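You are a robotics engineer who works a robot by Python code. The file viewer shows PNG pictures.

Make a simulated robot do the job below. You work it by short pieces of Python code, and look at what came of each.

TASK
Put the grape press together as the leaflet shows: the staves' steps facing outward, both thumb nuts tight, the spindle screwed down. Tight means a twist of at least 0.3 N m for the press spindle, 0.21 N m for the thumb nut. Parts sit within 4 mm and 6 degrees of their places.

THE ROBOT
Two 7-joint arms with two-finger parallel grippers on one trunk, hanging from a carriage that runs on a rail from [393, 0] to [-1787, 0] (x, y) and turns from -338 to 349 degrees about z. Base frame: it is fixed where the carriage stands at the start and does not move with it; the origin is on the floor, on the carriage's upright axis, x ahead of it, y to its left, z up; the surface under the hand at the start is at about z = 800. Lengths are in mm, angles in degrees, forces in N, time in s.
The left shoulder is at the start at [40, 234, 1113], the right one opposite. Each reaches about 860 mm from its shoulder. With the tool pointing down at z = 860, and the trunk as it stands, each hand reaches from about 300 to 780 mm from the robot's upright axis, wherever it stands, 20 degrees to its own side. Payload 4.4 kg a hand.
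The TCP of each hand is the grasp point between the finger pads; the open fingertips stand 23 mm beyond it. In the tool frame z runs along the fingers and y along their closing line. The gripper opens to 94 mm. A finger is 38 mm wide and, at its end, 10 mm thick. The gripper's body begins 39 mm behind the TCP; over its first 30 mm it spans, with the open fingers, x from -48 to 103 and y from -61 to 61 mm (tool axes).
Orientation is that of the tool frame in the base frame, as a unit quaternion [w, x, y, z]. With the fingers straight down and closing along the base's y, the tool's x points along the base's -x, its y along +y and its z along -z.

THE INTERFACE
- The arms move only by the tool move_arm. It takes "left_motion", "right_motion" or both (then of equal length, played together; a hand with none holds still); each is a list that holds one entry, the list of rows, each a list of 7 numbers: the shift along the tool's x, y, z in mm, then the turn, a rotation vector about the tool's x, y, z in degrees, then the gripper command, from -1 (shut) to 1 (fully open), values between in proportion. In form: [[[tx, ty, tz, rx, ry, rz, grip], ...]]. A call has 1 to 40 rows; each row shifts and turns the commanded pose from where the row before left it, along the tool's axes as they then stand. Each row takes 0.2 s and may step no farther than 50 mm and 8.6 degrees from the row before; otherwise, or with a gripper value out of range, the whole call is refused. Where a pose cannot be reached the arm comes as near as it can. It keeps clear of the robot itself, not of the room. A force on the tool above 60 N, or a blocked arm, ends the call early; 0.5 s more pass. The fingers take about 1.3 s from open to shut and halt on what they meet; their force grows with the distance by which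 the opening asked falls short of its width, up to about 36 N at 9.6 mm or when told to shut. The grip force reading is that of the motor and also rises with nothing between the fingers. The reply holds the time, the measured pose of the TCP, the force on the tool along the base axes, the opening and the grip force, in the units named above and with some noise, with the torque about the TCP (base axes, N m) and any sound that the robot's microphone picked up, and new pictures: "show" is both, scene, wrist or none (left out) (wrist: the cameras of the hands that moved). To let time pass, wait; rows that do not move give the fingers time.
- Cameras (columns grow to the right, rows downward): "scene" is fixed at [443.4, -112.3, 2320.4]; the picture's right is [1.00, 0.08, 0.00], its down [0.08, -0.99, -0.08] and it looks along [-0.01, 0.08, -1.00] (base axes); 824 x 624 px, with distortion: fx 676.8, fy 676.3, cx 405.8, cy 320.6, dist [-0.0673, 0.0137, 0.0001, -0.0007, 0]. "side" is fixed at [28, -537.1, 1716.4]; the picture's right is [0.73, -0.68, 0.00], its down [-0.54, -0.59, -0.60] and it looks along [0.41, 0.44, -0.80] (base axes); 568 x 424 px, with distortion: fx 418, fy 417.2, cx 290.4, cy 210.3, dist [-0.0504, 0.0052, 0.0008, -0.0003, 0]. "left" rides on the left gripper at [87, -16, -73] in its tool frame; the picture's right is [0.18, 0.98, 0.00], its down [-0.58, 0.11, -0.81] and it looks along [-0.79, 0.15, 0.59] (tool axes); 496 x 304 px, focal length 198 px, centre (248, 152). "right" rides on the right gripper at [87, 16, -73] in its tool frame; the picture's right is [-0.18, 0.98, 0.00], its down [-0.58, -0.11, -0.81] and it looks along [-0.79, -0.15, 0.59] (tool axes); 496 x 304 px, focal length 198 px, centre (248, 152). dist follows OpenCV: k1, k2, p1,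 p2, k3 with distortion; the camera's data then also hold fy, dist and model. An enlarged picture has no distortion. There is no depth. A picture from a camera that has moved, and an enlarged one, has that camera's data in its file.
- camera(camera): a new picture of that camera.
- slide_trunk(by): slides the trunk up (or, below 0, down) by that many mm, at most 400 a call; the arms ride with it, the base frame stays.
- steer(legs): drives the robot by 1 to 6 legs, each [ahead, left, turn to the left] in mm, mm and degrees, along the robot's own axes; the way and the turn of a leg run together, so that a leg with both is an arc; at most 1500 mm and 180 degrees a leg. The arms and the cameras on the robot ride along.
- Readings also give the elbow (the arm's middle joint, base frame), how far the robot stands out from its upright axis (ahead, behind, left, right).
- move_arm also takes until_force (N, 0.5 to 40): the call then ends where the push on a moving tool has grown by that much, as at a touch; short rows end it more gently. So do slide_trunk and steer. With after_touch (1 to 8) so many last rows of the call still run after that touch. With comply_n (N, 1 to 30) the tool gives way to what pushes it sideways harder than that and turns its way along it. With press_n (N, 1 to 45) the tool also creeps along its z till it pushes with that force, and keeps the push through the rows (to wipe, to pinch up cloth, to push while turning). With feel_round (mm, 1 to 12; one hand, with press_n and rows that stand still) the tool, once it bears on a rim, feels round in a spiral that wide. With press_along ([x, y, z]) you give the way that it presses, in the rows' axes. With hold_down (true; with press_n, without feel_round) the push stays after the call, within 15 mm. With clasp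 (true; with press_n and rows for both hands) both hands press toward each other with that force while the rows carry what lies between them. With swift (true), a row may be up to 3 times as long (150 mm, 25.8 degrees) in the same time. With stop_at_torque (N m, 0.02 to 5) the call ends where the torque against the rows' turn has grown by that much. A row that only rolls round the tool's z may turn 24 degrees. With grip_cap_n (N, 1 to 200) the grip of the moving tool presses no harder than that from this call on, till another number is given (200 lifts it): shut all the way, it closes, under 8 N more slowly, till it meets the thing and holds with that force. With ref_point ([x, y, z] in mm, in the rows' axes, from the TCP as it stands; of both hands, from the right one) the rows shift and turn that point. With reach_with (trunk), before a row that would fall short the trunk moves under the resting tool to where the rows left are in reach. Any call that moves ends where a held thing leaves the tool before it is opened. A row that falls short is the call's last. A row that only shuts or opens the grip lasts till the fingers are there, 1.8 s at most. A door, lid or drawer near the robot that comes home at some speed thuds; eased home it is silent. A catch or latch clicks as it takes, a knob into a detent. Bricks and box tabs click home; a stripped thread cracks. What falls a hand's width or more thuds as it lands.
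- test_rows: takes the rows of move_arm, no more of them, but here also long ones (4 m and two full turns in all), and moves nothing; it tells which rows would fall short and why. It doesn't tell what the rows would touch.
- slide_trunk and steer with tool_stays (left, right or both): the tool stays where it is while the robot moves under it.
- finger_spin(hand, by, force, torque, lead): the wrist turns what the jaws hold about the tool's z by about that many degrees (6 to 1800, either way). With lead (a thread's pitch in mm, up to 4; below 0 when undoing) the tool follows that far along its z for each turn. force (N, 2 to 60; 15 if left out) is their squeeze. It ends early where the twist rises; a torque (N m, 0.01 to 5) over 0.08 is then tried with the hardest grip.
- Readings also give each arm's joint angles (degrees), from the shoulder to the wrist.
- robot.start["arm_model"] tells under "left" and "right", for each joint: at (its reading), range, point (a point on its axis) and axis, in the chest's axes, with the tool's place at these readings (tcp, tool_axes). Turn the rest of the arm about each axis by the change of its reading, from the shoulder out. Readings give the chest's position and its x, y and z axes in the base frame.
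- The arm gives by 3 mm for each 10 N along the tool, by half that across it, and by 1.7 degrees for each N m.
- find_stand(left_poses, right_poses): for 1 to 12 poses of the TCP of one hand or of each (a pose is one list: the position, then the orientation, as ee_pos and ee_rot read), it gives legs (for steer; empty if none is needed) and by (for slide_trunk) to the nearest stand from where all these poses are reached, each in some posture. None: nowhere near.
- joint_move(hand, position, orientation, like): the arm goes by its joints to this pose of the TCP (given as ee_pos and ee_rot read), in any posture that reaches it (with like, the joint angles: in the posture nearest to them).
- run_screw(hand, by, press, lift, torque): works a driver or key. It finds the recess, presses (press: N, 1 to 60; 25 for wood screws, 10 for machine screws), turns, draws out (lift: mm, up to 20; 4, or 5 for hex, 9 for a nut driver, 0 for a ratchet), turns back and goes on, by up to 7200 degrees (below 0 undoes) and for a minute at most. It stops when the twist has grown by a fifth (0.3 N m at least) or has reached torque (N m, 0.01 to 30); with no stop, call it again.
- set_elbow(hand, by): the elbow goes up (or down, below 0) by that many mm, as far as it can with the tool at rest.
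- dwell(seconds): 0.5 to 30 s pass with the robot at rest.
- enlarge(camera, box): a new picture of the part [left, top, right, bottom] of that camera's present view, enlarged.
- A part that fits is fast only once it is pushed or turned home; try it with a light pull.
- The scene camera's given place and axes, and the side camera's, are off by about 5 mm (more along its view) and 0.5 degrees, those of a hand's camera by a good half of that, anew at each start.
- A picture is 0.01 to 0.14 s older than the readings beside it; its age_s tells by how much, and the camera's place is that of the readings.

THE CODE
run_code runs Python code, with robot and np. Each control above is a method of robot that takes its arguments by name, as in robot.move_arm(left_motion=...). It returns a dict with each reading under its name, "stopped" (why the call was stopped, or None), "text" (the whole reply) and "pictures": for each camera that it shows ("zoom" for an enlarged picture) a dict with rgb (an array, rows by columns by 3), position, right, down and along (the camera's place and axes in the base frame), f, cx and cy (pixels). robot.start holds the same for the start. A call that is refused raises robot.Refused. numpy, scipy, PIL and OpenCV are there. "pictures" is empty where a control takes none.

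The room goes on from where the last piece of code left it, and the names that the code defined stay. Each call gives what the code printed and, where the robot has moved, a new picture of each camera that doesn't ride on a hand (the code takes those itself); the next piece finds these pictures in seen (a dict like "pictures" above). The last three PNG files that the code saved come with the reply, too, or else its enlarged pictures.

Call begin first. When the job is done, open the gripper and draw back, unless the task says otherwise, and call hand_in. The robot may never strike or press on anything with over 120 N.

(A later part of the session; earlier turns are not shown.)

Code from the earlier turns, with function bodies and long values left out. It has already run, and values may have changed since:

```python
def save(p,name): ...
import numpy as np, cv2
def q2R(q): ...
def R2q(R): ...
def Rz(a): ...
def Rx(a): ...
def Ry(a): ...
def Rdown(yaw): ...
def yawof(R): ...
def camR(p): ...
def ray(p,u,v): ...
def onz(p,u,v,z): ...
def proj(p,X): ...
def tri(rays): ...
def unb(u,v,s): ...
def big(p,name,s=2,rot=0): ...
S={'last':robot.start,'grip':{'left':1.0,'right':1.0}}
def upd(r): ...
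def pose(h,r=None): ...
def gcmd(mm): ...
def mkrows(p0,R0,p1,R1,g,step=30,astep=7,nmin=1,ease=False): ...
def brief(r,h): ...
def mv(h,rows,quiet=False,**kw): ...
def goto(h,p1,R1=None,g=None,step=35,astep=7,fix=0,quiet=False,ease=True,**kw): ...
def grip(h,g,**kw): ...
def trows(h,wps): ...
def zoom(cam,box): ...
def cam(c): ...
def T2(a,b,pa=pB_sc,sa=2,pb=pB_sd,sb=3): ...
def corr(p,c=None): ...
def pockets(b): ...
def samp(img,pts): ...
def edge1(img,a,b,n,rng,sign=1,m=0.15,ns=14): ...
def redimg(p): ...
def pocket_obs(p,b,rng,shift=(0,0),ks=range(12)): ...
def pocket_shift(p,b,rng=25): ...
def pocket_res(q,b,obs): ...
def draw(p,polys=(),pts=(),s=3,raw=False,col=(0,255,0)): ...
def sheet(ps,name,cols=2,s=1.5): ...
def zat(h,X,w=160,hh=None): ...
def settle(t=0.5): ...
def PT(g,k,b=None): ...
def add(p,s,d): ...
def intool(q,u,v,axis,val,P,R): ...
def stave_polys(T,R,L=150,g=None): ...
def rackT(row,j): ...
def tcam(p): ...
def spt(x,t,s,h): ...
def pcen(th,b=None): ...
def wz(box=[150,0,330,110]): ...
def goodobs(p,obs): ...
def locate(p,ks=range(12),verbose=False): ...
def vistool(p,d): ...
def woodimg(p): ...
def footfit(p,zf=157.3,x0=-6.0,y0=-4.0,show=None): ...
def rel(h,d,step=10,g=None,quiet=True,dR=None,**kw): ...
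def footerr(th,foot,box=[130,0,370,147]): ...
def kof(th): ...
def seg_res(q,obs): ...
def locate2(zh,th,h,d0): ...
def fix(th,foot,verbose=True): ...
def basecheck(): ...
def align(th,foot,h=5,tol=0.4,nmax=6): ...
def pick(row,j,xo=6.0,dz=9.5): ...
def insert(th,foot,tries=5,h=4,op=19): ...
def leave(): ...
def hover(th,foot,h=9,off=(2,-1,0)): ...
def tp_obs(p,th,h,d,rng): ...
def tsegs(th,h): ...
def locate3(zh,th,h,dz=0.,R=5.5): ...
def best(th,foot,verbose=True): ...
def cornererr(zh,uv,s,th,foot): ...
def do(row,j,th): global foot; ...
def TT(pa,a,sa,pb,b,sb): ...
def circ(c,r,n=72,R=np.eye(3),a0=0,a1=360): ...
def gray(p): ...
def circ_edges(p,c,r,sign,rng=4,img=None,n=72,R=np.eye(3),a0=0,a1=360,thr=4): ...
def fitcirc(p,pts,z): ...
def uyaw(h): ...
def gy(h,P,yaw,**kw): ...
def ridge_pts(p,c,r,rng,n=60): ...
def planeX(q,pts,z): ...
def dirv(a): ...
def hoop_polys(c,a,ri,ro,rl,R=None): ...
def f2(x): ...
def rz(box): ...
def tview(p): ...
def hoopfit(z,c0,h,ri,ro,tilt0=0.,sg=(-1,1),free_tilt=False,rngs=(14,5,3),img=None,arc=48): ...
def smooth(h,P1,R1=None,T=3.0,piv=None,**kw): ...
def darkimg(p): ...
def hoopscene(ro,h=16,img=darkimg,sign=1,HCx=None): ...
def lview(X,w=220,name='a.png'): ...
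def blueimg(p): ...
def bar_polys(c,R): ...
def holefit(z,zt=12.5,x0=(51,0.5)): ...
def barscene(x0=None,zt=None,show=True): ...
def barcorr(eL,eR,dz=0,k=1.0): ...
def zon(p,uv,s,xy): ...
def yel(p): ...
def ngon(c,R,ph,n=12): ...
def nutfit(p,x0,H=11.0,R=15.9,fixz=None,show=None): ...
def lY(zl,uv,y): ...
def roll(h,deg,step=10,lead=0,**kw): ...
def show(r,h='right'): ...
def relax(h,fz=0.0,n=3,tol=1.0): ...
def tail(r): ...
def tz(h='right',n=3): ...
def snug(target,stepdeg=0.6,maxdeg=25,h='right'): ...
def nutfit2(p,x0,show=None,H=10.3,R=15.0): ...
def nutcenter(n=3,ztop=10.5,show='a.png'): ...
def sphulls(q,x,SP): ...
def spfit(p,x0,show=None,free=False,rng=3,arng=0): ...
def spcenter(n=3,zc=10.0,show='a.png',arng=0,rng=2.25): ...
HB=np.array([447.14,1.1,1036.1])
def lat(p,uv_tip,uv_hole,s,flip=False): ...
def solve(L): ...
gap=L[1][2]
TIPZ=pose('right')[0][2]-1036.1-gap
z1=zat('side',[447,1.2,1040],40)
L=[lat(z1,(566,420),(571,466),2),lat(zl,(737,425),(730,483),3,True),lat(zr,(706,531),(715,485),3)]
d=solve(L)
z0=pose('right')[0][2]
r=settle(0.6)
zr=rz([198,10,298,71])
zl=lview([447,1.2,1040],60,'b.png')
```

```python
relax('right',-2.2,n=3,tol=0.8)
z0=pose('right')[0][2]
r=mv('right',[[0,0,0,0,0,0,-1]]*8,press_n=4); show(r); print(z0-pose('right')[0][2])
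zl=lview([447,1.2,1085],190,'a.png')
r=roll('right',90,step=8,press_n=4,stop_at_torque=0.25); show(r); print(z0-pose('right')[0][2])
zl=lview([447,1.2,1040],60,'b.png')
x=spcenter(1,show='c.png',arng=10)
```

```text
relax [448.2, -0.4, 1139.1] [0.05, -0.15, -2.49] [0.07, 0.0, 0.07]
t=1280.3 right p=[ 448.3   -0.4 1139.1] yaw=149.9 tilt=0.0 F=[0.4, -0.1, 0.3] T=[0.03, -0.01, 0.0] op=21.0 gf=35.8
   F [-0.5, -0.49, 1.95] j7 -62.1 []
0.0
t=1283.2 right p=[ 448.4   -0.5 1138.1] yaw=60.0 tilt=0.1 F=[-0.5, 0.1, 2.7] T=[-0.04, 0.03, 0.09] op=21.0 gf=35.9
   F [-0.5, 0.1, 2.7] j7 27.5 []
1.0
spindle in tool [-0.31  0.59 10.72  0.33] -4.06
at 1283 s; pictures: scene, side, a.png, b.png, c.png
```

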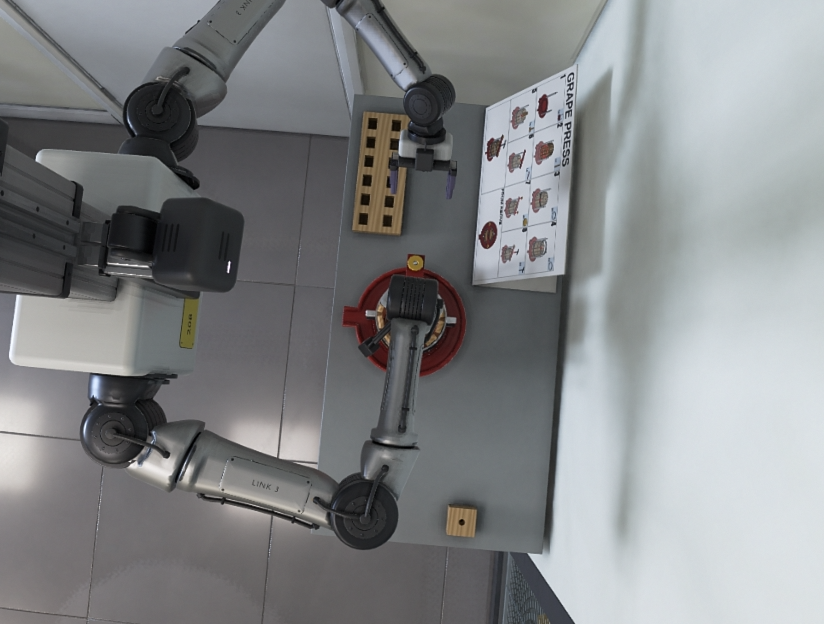

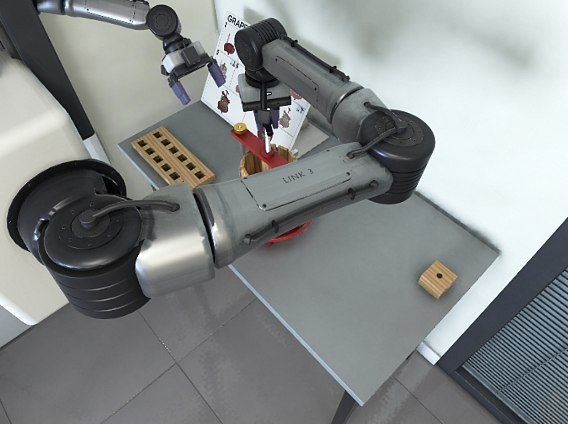

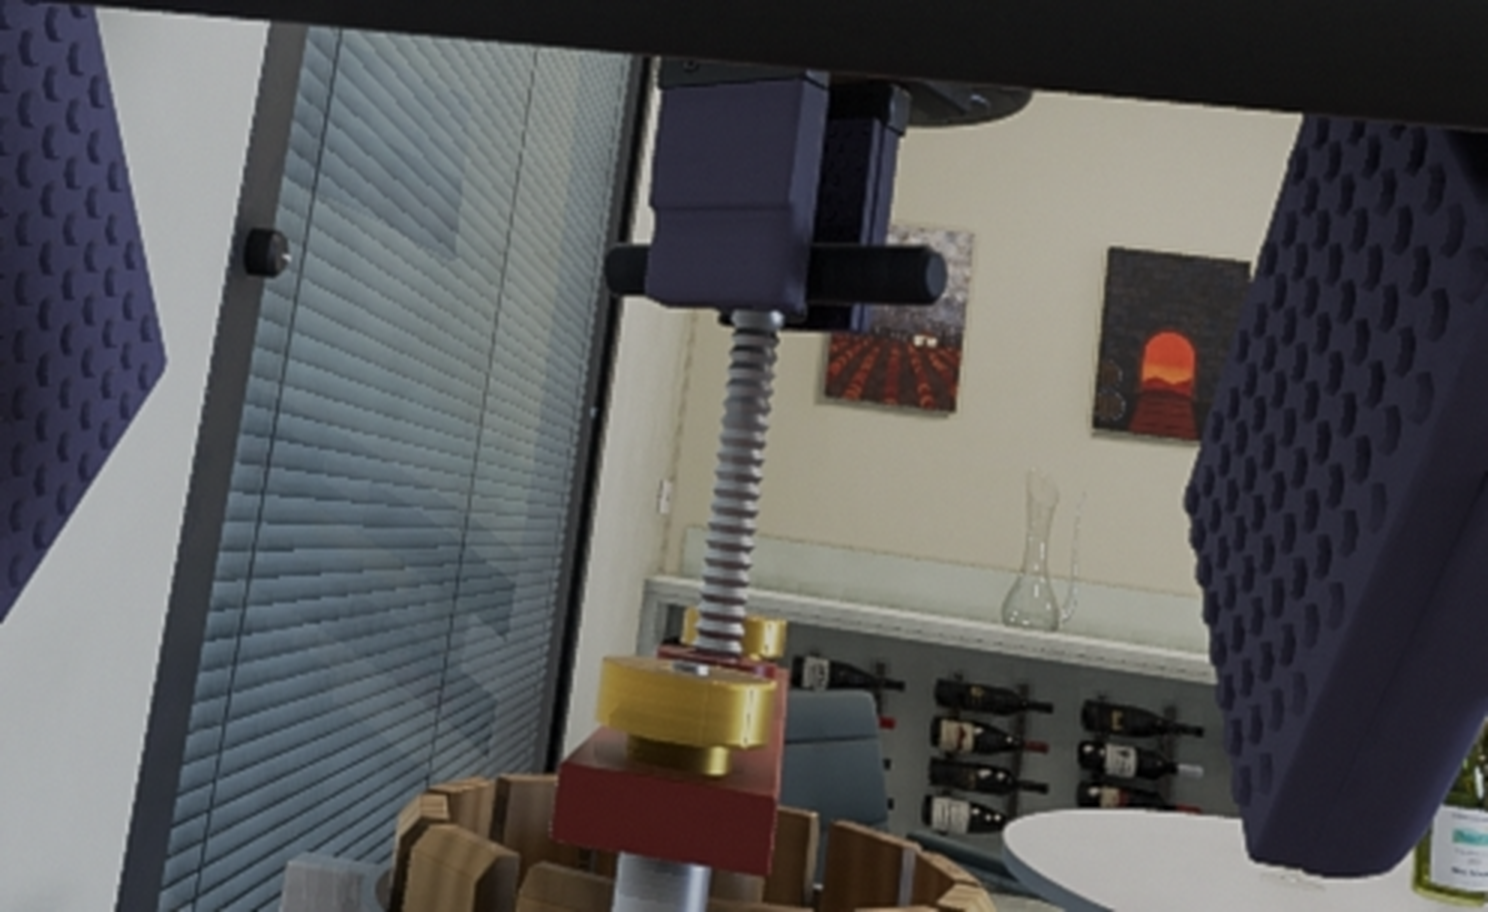

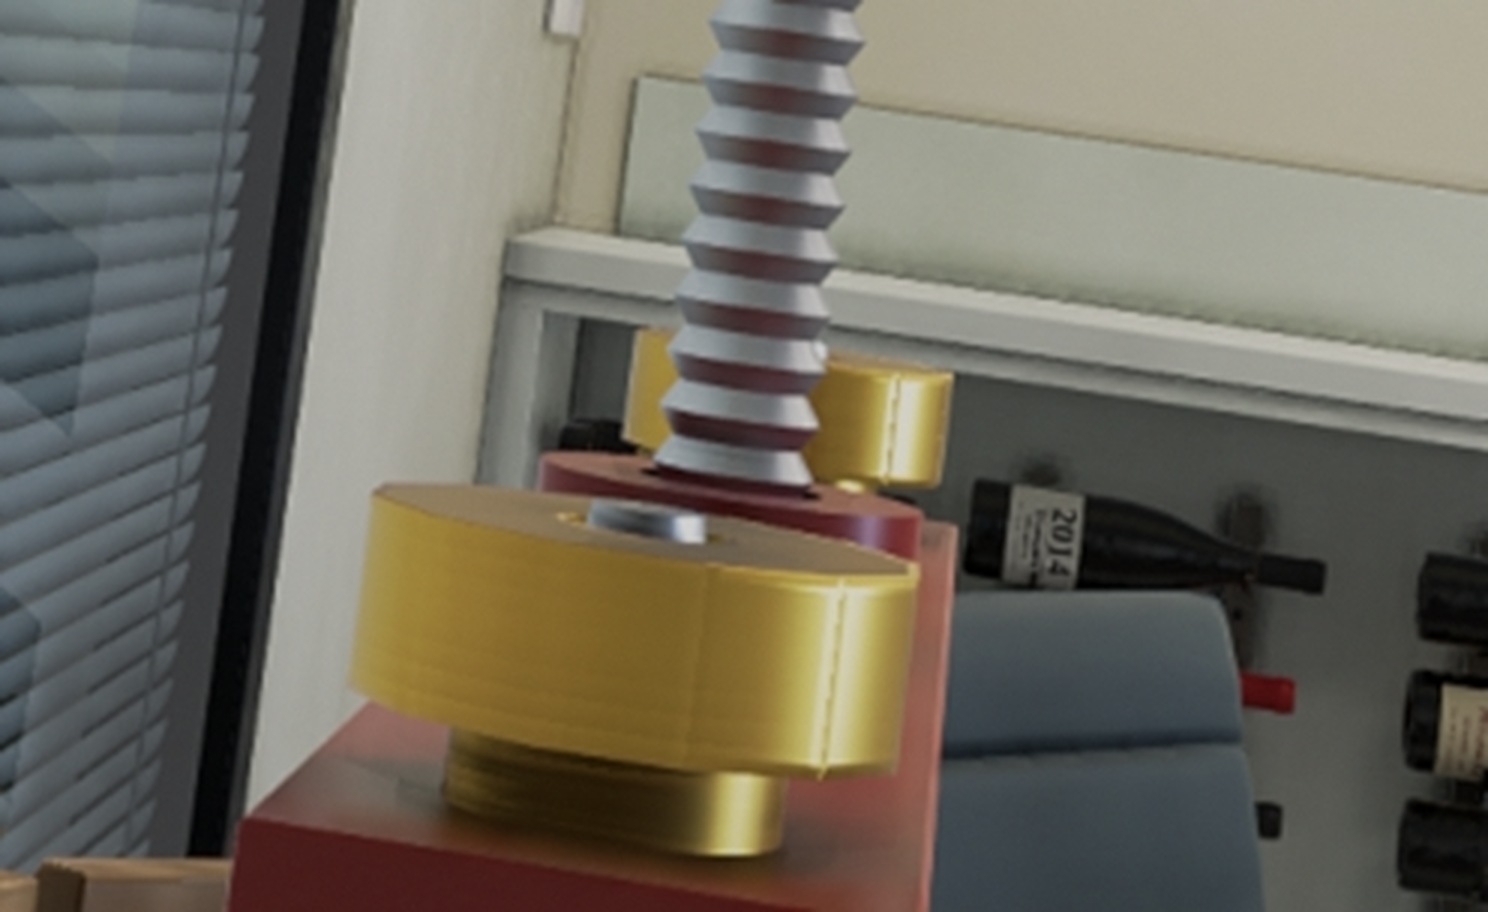

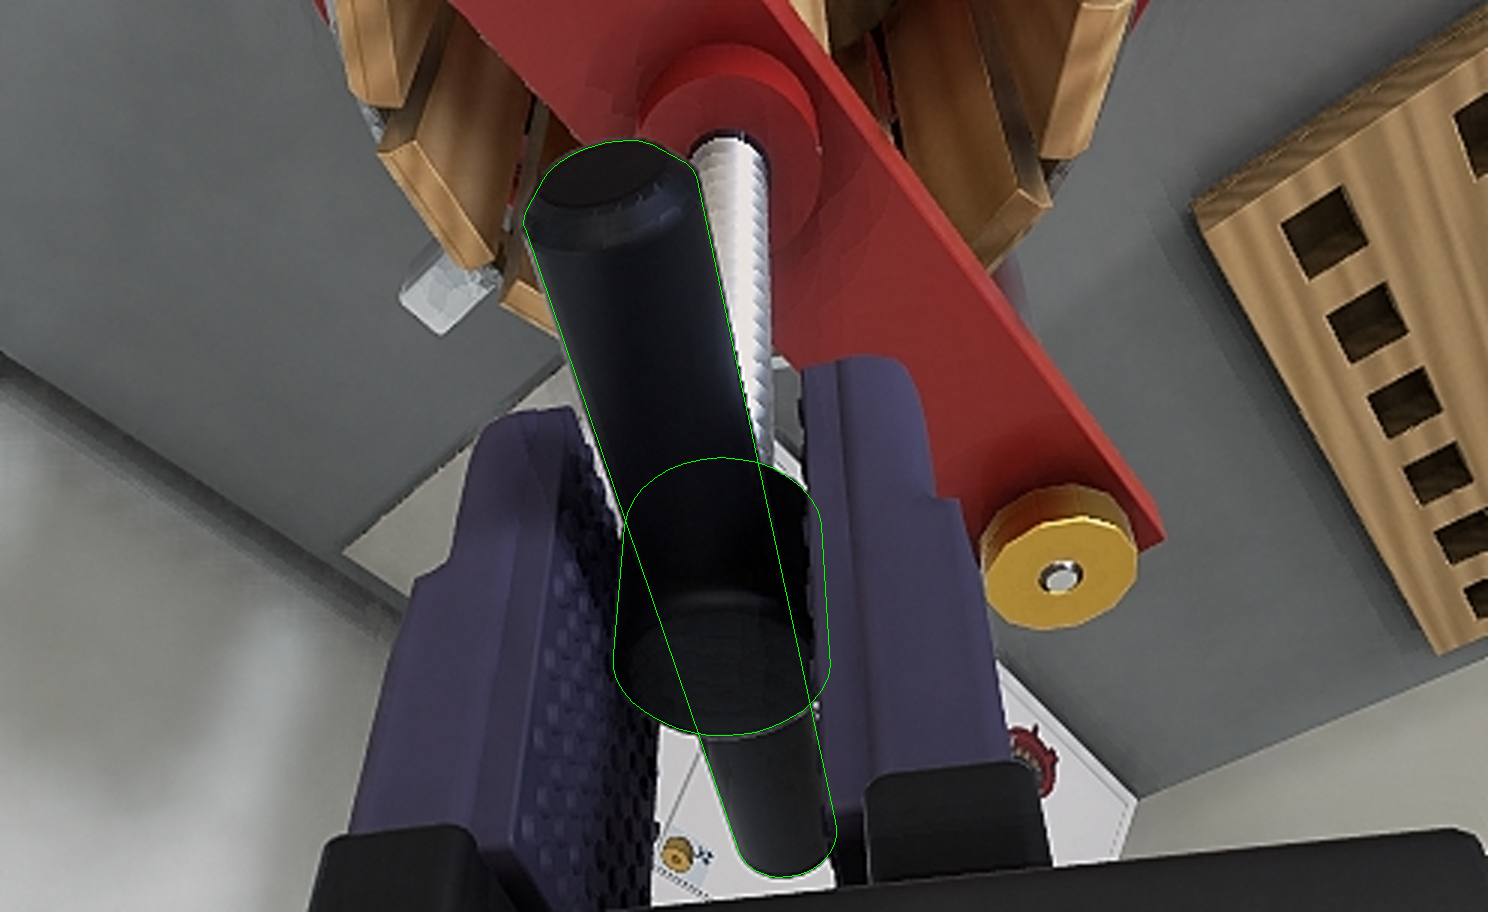

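```python
r=roll('right',120,step=8,press_n=3,stop_at_torque=0.25); show(r); print(z0-pose('right')[0][2])
r=rel('right',[0,0,3],step=0.5,until_force=5,quiet=False); r=settle(0.6); print('pull',r['right_mean force'],z0-pose('right')[0][2])
relax('right',0.0,n=3,tol=0.9)
r=grip('right',gcmd(44)); settle(0.5)
x=spcenter(1,show='c.png',arng=6)
zl=lview([447,1.2,1085],190,'a.png'); TURN=210
```

```text
t=1286.7 right p=[ 449.1    0.4 1137.2] yaw=-60.0 tilt=0.1 F=[-0.8, 0.3, -0.5] T=[0.02, 0.02, 0.09] op=21.0 gf=36.3
   F [-0.8, 0.3, -0.5] j7 146.8 []
1.8999999999998636
t=1288.7 right p=[ 449.     0.4 1137.2] yaw=-60.0 tilt=0.1 F=[1.0, -0.6, -3.2] T=[0.03, -0.04, 0.01] op=21.0 gf=35.9 STOP:stopped in row 6 (right hand): the force on the tool changed by as much as was asked; the commanded pose now lies on the row's line, as far along as the tool got
pull [0.88, 0.22, -2.84] 1.8999999999998636
relax [449.1, 0.4, 1137.2] [-0.16, 0.13, 0.46] [0.02, -0.01, -0.02]
t=1293.3 right p=[ 448.4   -0.5 1135.6] yaw=-60.0 tilt=0.1 F=[0.2, -0.1, 0.4] T=[-0.02, 0.0, 0.01] op=43.7 gf=0.1
spindle in tool [-0.23  0.58  9.56  0.39] -5.73
at 1294 s; pictures: scene, side, c.png, a.png
```

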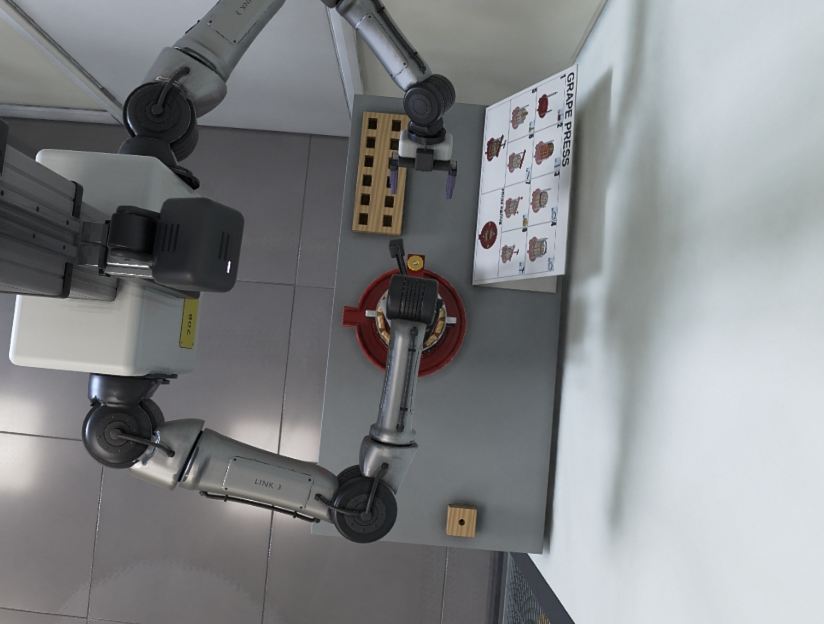

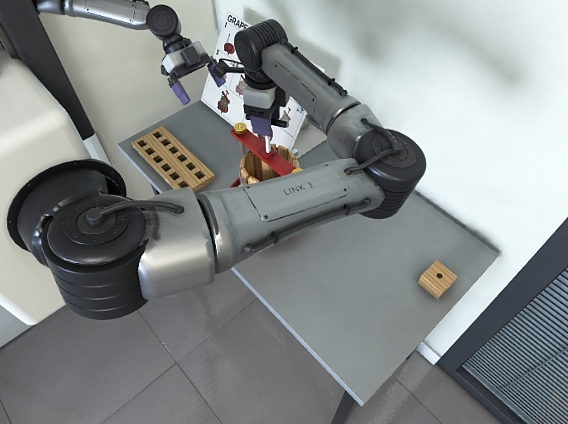

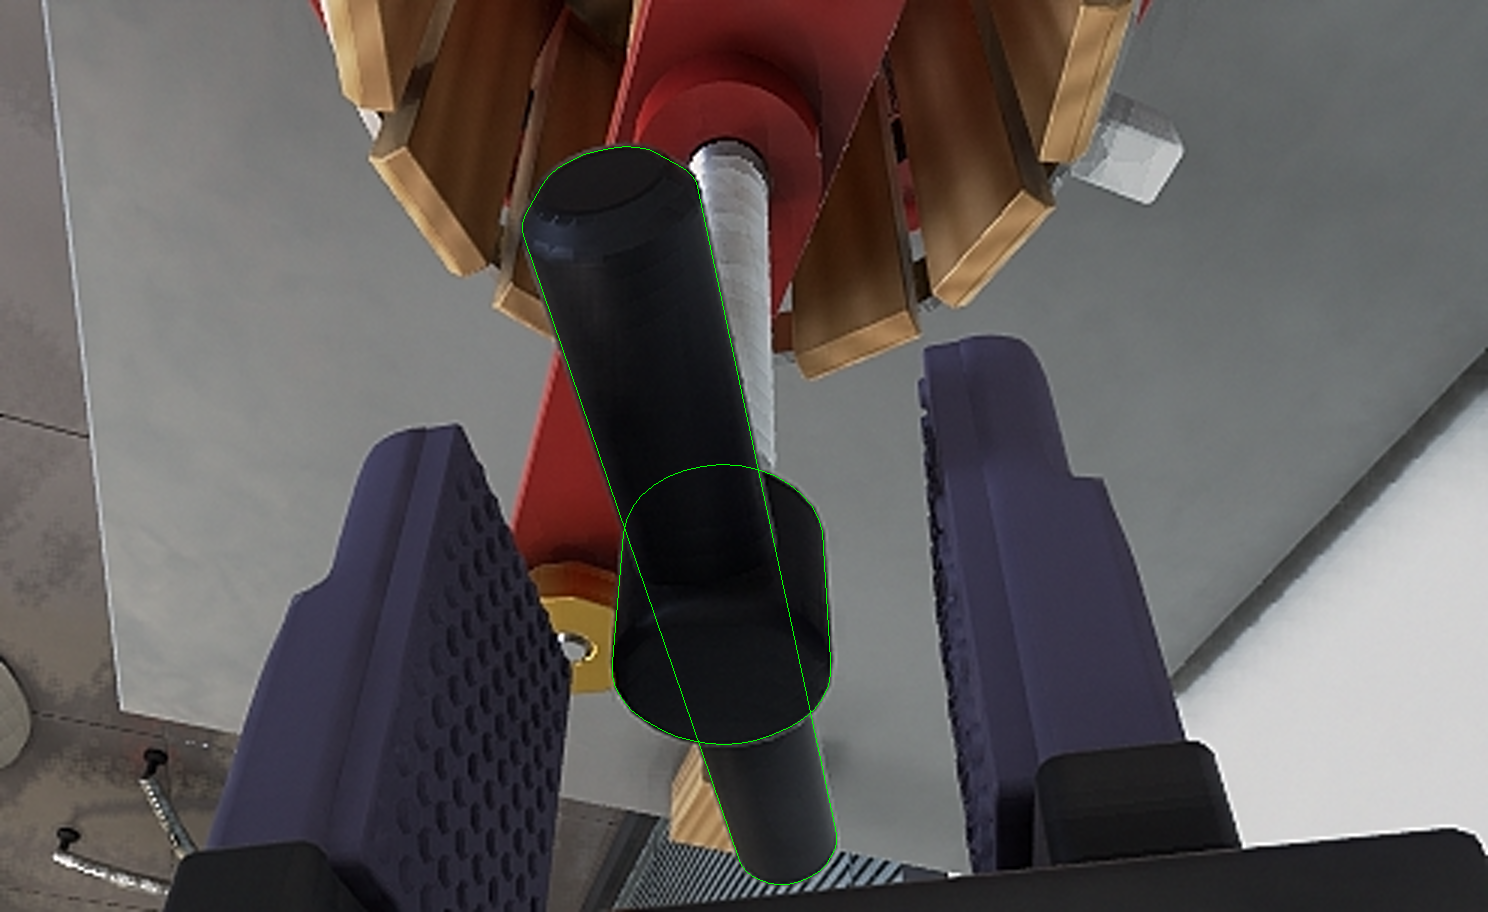

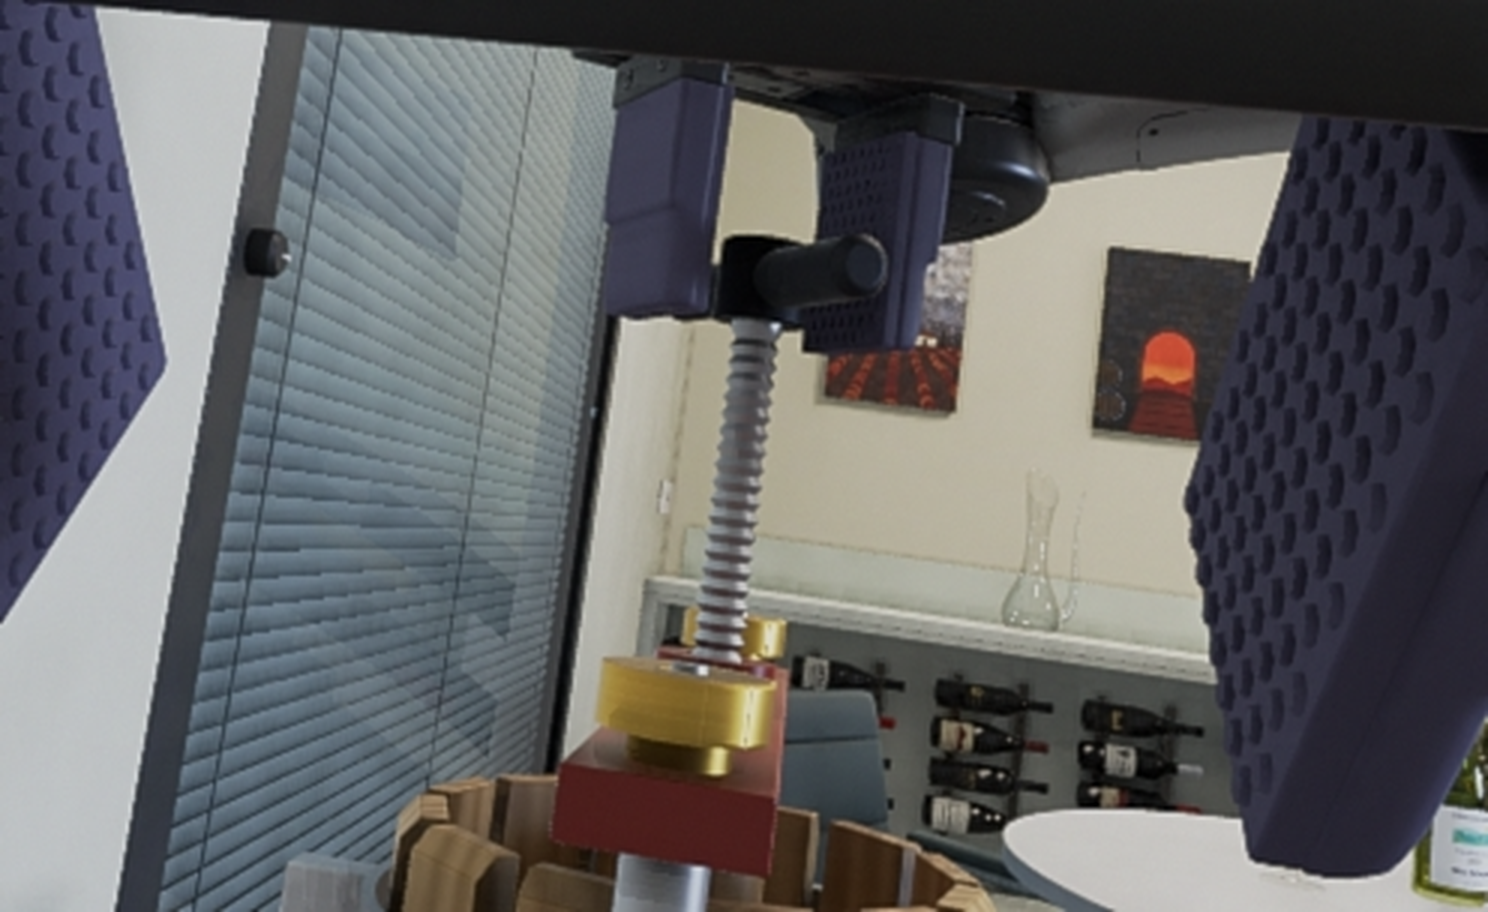

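```python
def regrip(back=180):
    G=S['grip']['right']; assert G>gcmd(40)
    r=mv('right',[[0,0,-10,0,0,0,G]]*3,quiet=True)
    r=roll('right',-back,step=18,quiet=True)
    if r['right_elbow'][2]<1240: upd(robot.set_elbow(hand='right',by=70))
    r=mv('right',[[0,0,5,0,0,0,G]]*6,quiet=True,until_force=3)
    if r['stopped']: brief(r,'right'); return False
    settle(0.5); x=spcenter(2,show='c.png',arng=4,rng=1.5)
    if np.abs(x[:3]-[0,0.8,10]).max()>2: return False
    r=grip('right',-1.0,quiet=True); return 19<r['right_opening']<23
def stroke(deg=180,tq=0.2):
    global TURN
    y0=uyaw('right'); r=roll('right',deg,step=9,lead=4.0,stop_at_torque=tq); TURN+=y0-uyaw('right'); print('  total',round(TURN))
    return r
ok=regrip(); print(ok)
if ok:
    r=stroke(120)
    for k in range(2):
        if r['stopped'] or np.abs(r['right_force']).max()>7: break
        grip('right',gcmd(44),quiet=True)
        if not regrip(): break
        r=stroke(180)
zl=lview([447,1.2,1085],190,'a.png')
```

```text
spindle in tool [-0.04  1.22  9.78  0.62] -5.6
True
t=1303.6 right p=[ 447.7   -0.2 1134.6] yaw=0.0 tilt=0.1 F=[-0.2, -0.9, 0.0] T=[0.0, 0.0, 0.09] op=20.9 gf=35.4
  total 330
spindle in tool [-0.61  0.81 10.05  0.46] -5.19
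t=1315.6 right p=[ 446.7   -0.8 1130.5] yaw=0.2 tilt=0.1 F=[-2.9, -0.8, 0.9] T=[0.0, -0.02, 0.06] op=21.1 gf=35.8
  total 510
spindle in tool [-0.54  1.04 10.33  0.55] -5.27
t=1327.5 right p=[ 447.     0.3 1131.1] yaw=0.3 tilt=0.1 F=[-2.5, -0.6, 0.1] T=[-0.04, 0.0, 0.03] op=21.0 gf=36.0
  total 690
at 1327 s; pictures: scene, side, c.png, a.png
```

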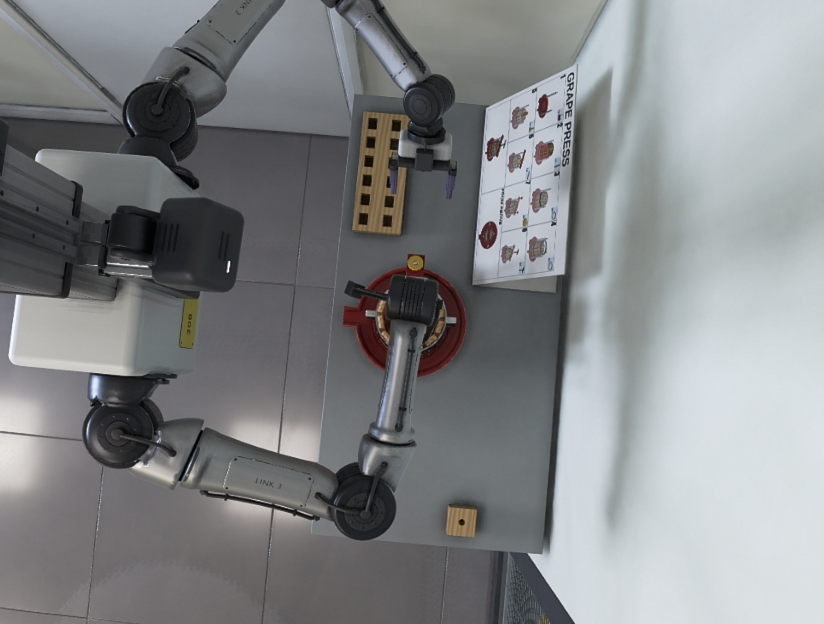

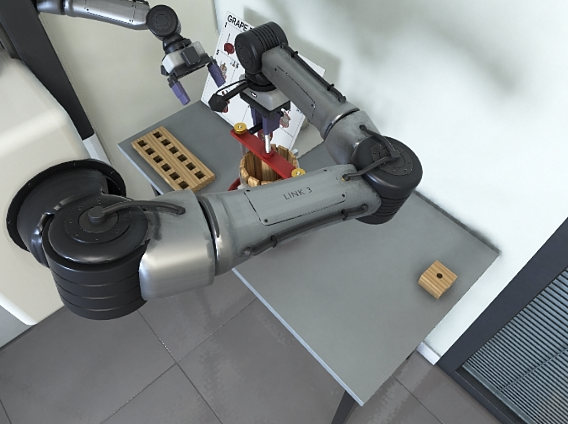

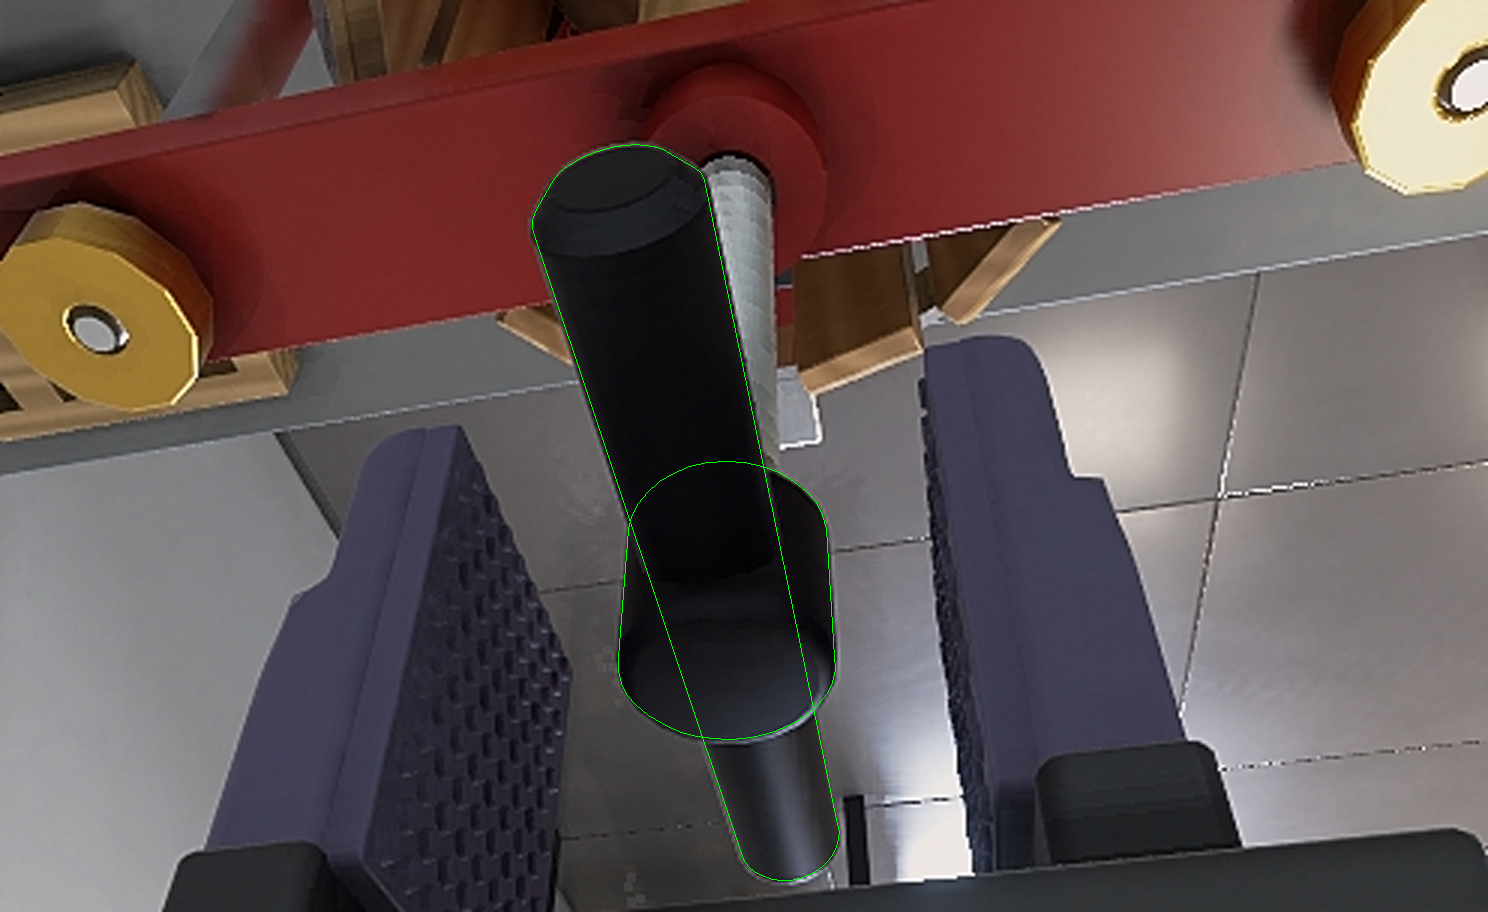

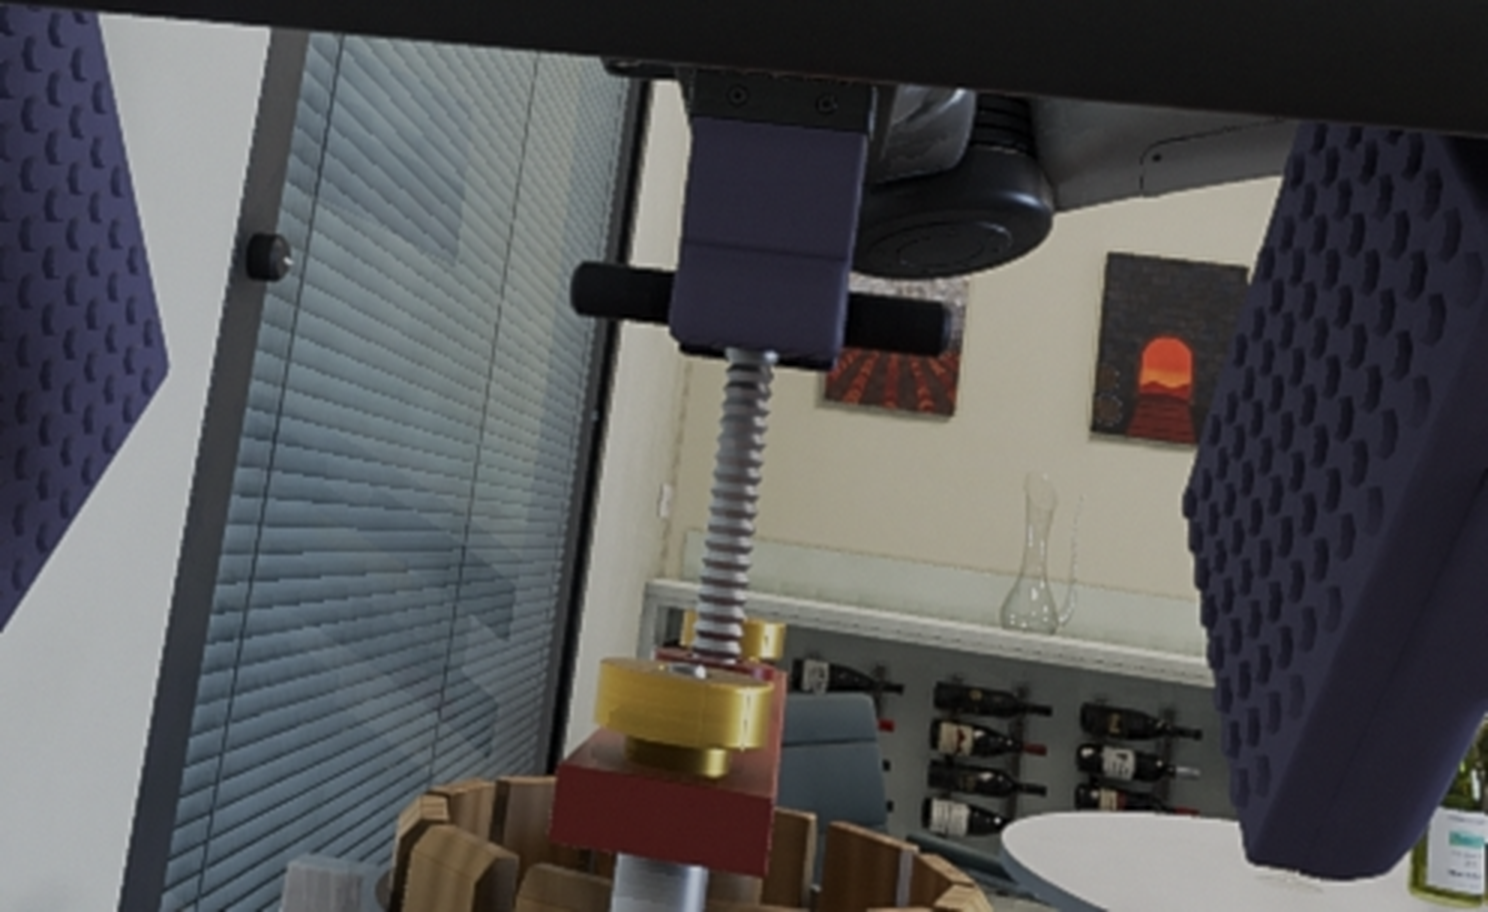

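```python
def spcenter(n=3,zc=10.0,show='a.png',arng=0,rng=2.25):
    for i in range(n):
        zr=rz([123,20,373,173]); x,e=spfit(zr,[0,0.8,zc,0],show=show,arng=arng,rng=rng); print('spindle in tool',x,e)
        d=np.array([x[0]-0.0,x[1]-0.7,x[2]-zc])
        if np.abs(d).max()>4 or e>-4: print('doubtful fit'); break
        if i==n-1 or (np.abs(d[:2]).max()<0.42 and abs(d[2])<1.2): break
        mv('right',[[*map(float,d*0.7),0,0,0,S['grip']['right']]],quiet=True); settle(0.5)
    return x
for k in range(4):
    grip('right',gcmd(44),quiet=True)
    if not regrip(): break
    r=stroke(180)
    if r['stopped'] or np.abs(r['right_force']).max()>7: break
zl=lview([447,1.2,1085],190,'a.png')
```

```text
spindle in tool [-0.57  1.16  9.9   0.24] -5.25
spindle in tool [-0.59  1.11  9.99  0.25] -5.19
t=1340.1 right p=[ 447.1   -0.2 1129.5] yaw=0.2 tilt=0.3 F=[-2.7, -1.0, 1.0] T=[0.01, 0.03, 0.1] op=21.4 gf=36.4
  total 870
spindle in tool [0.21 0.82 9.9  0.01] -5.26
t=1352.0 right p=[ 447.    -1.3 1125.9] yaw=0.1 tilt=0.3 F=[3.8, 0.0, -0.2] T=[0.02, 0.04, 0.08] op=21.3 gf=35.5
  total 1049
spindle in tool [-0.19  0.85 10.03  0.34] -5.08
t=1364.2 right p=[ 447.7   -1.2 1124.2] yaw=0.0 tilt=0.2 F=[1.7, 0.4, -0.2] T=[0.01, 0.0, 0.05] op=21.1 gf=35.8
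  total 1230
spindle in tool [-0.28  0.93 10.11  0.19] -5.2
t=1375.8 right p=[ 448.1   -0.5 1122.1] yaw=0.0 tilt=0.2 F=[-0.8, 0.8, 0.4] T=[0.0, 0.02, 0.07] op=21.0 gf=36.4
  total 1410
at 1376 s; pictures: scene, side, c.png, a.png
```

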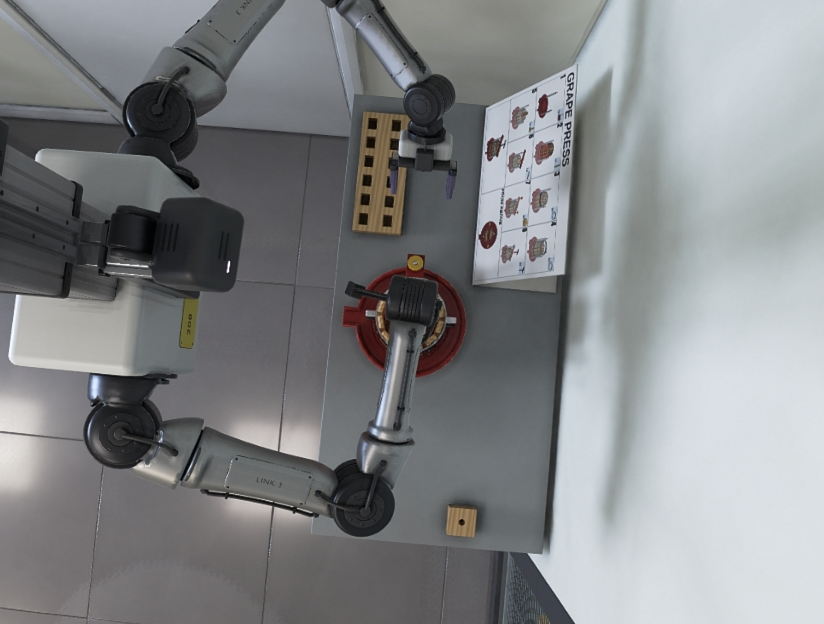

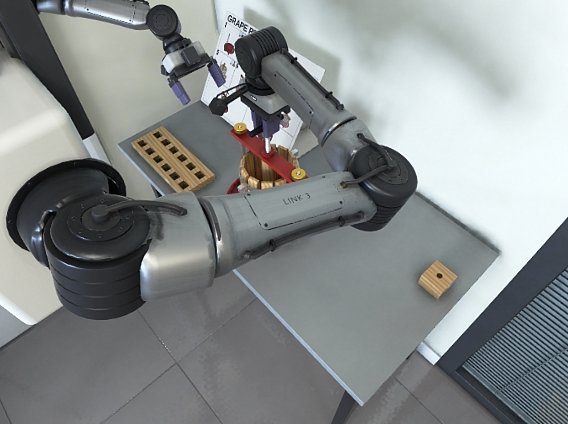

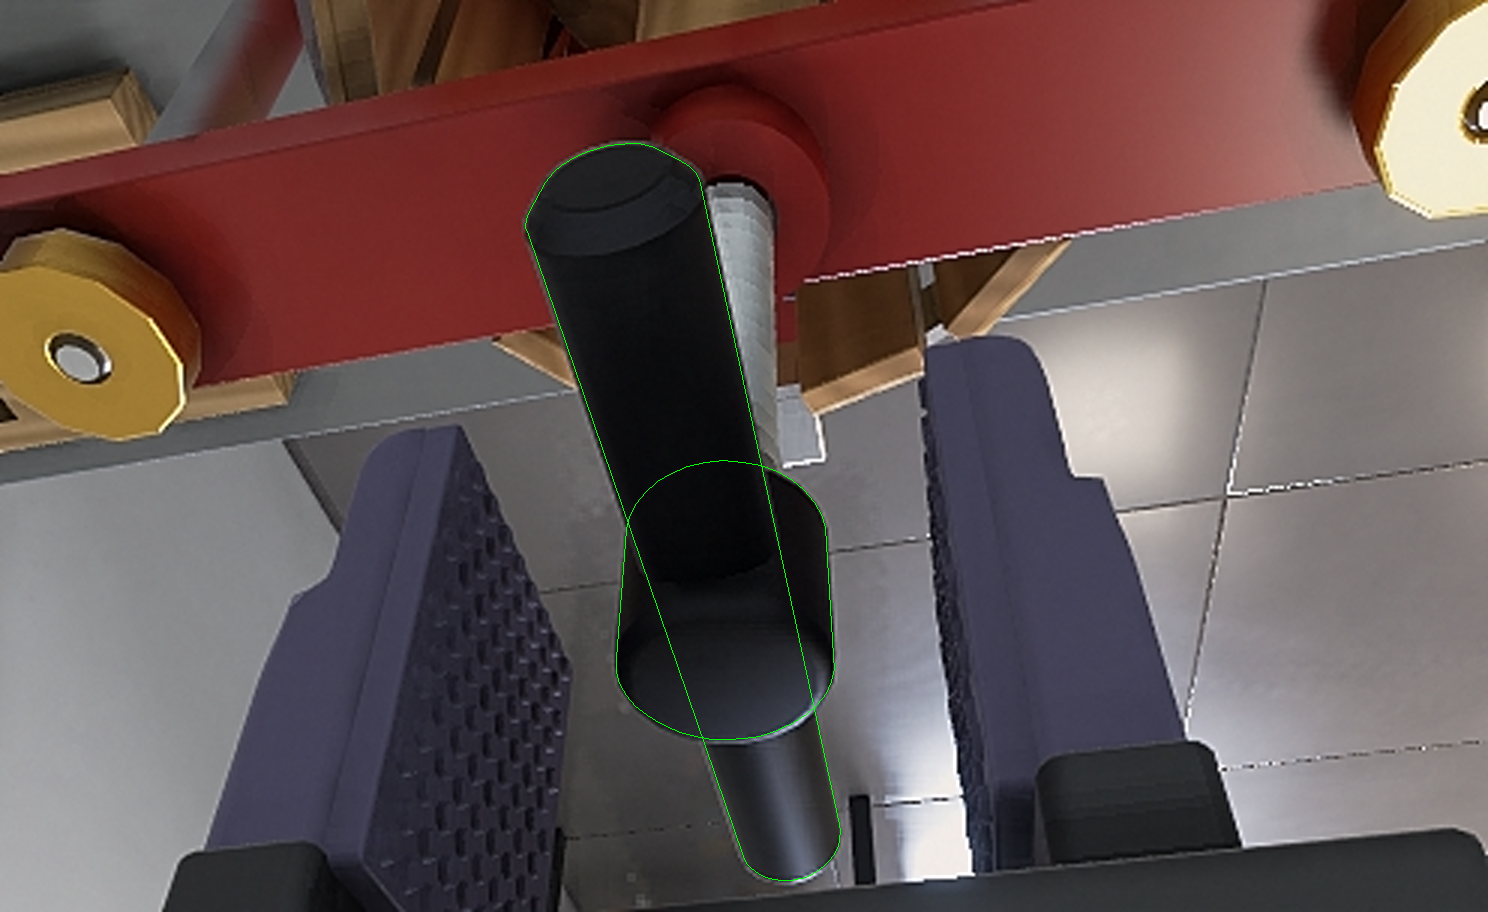

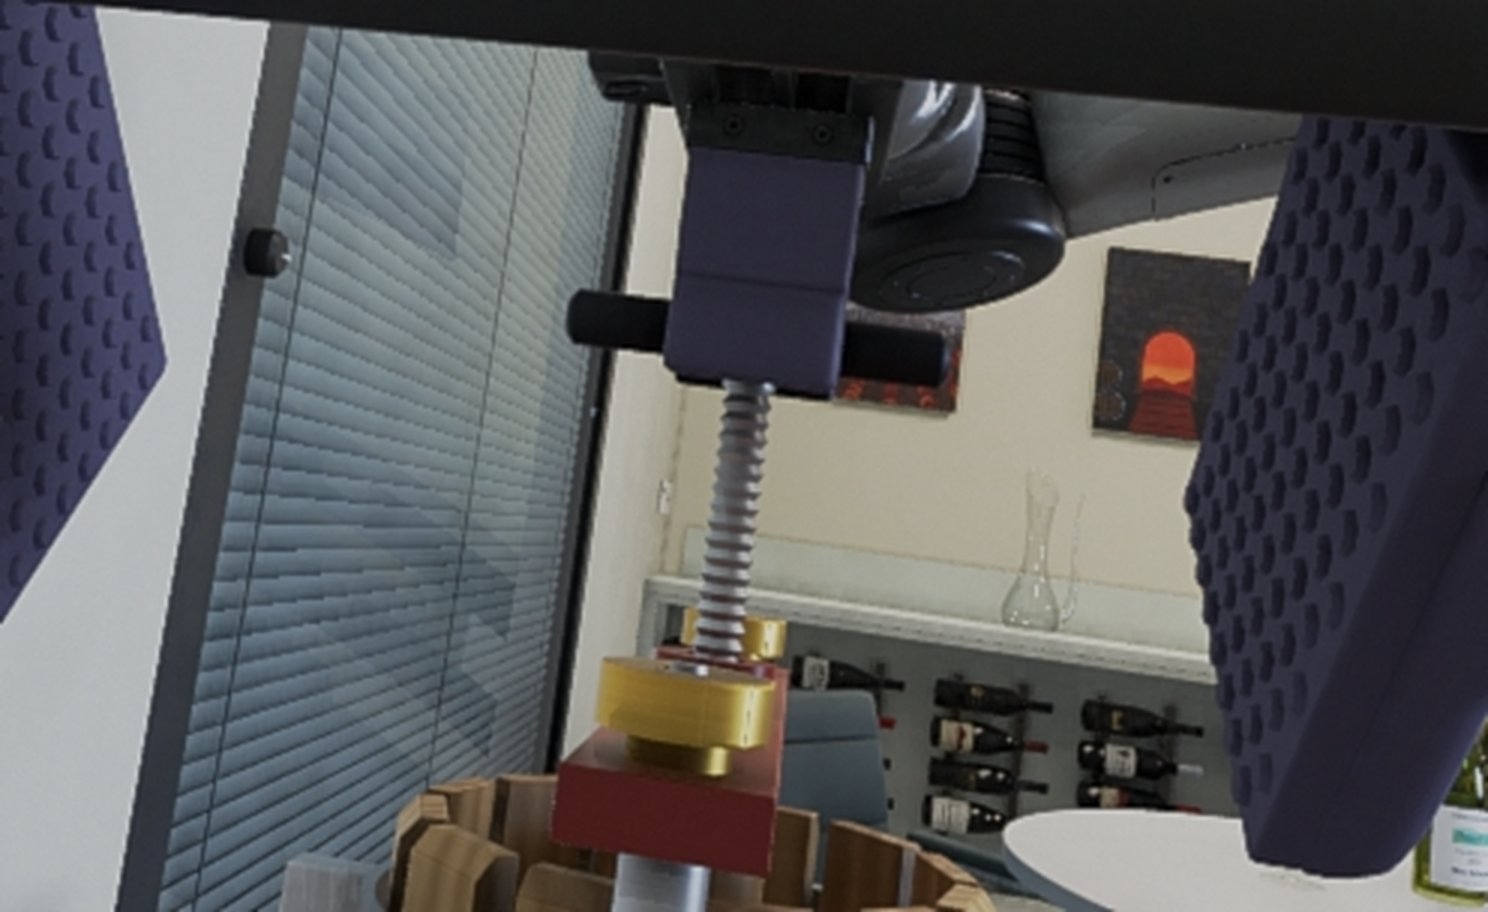

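```python
grip('right',gcmd(44),quiet=True)
r=goto('left',[350,250,1078],Rdown(-90)@Ry(-45))
r=goto('left',[320,170,1022],Rdown(-60)@Ry(-45)); settle(0.5)
zl=lview([447,1.2,1012],60,'b.png')
def stroke(deg=180,tq=0.2,step=5):
    global TURN
    y0=uyaw('right'); r=roll('right',deg,step=step,lead=4.0,stop_at_torque=tq); TURN+=y0-uyaw('right'); print('  total',round(TURN))
    return r
if regrip():
    r=stroke(180); tail(r)
zl=lview([447,1.2,1012],60,'a.png')
```

```text
t=1378.0 left p=[ 350.1  251.2 1077.9] yaw=-90.1 tilt=45.1 F=[0.1, -0.3, 0.3] T=[0.01, -0.02, 0.01] op=94.0 gf=0.0
t=1379.8 left p=[ 322.1  170.9 1021.2] yaw=-60.2 tilt=45.0 F=[-0.3, -0.6, -0.3] T=[0.02, 0.0, -0.02] op=94.0 gf=0.0
spindle in tool [-0.12  0.76  9.73  0.14] -5.14
t=1388.2 right p=[ 447.5    0.1 1122.8] yaw=168.5 tilt=0.2 F=[-1.5, 0.0, 0.6] T=[-0.07, 0.0, -0.18] op=21.0 gf=35.6 STOP:stopped in row 4 (right hand): the torque grew by the amount asked; the commanded pose is now the measured one
  total 1421
['t: 1388.2', 'right_ee_pos: [447.5, 0.1, 1122.8]', 'right_ee_rot: [-0.001, 0.995, -0.1, -0.001]', 'right_force: [-1.5, 0.0, 0.6]', 'right_wrist_torque: [-0.07, 0.0, -0.18]', 'right_opening: 21.0', 'right_finger_force: 35.6', 'right_joint angles: [81.4, 18.6, -87.1, 106.2, 82.2, -92.2, -81.4]', 'right_elbow: [398.3, -323.9, 1273.6]', "right joints allow a turn about the tool's z of: [260.0, -90.0]", 'stopped in row 4 (right hand): the torque grew by the amount asked; the commanded pose is now the measured one']
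at 1388 s; pictures: scene, side, b.png, c.png, a.png
```

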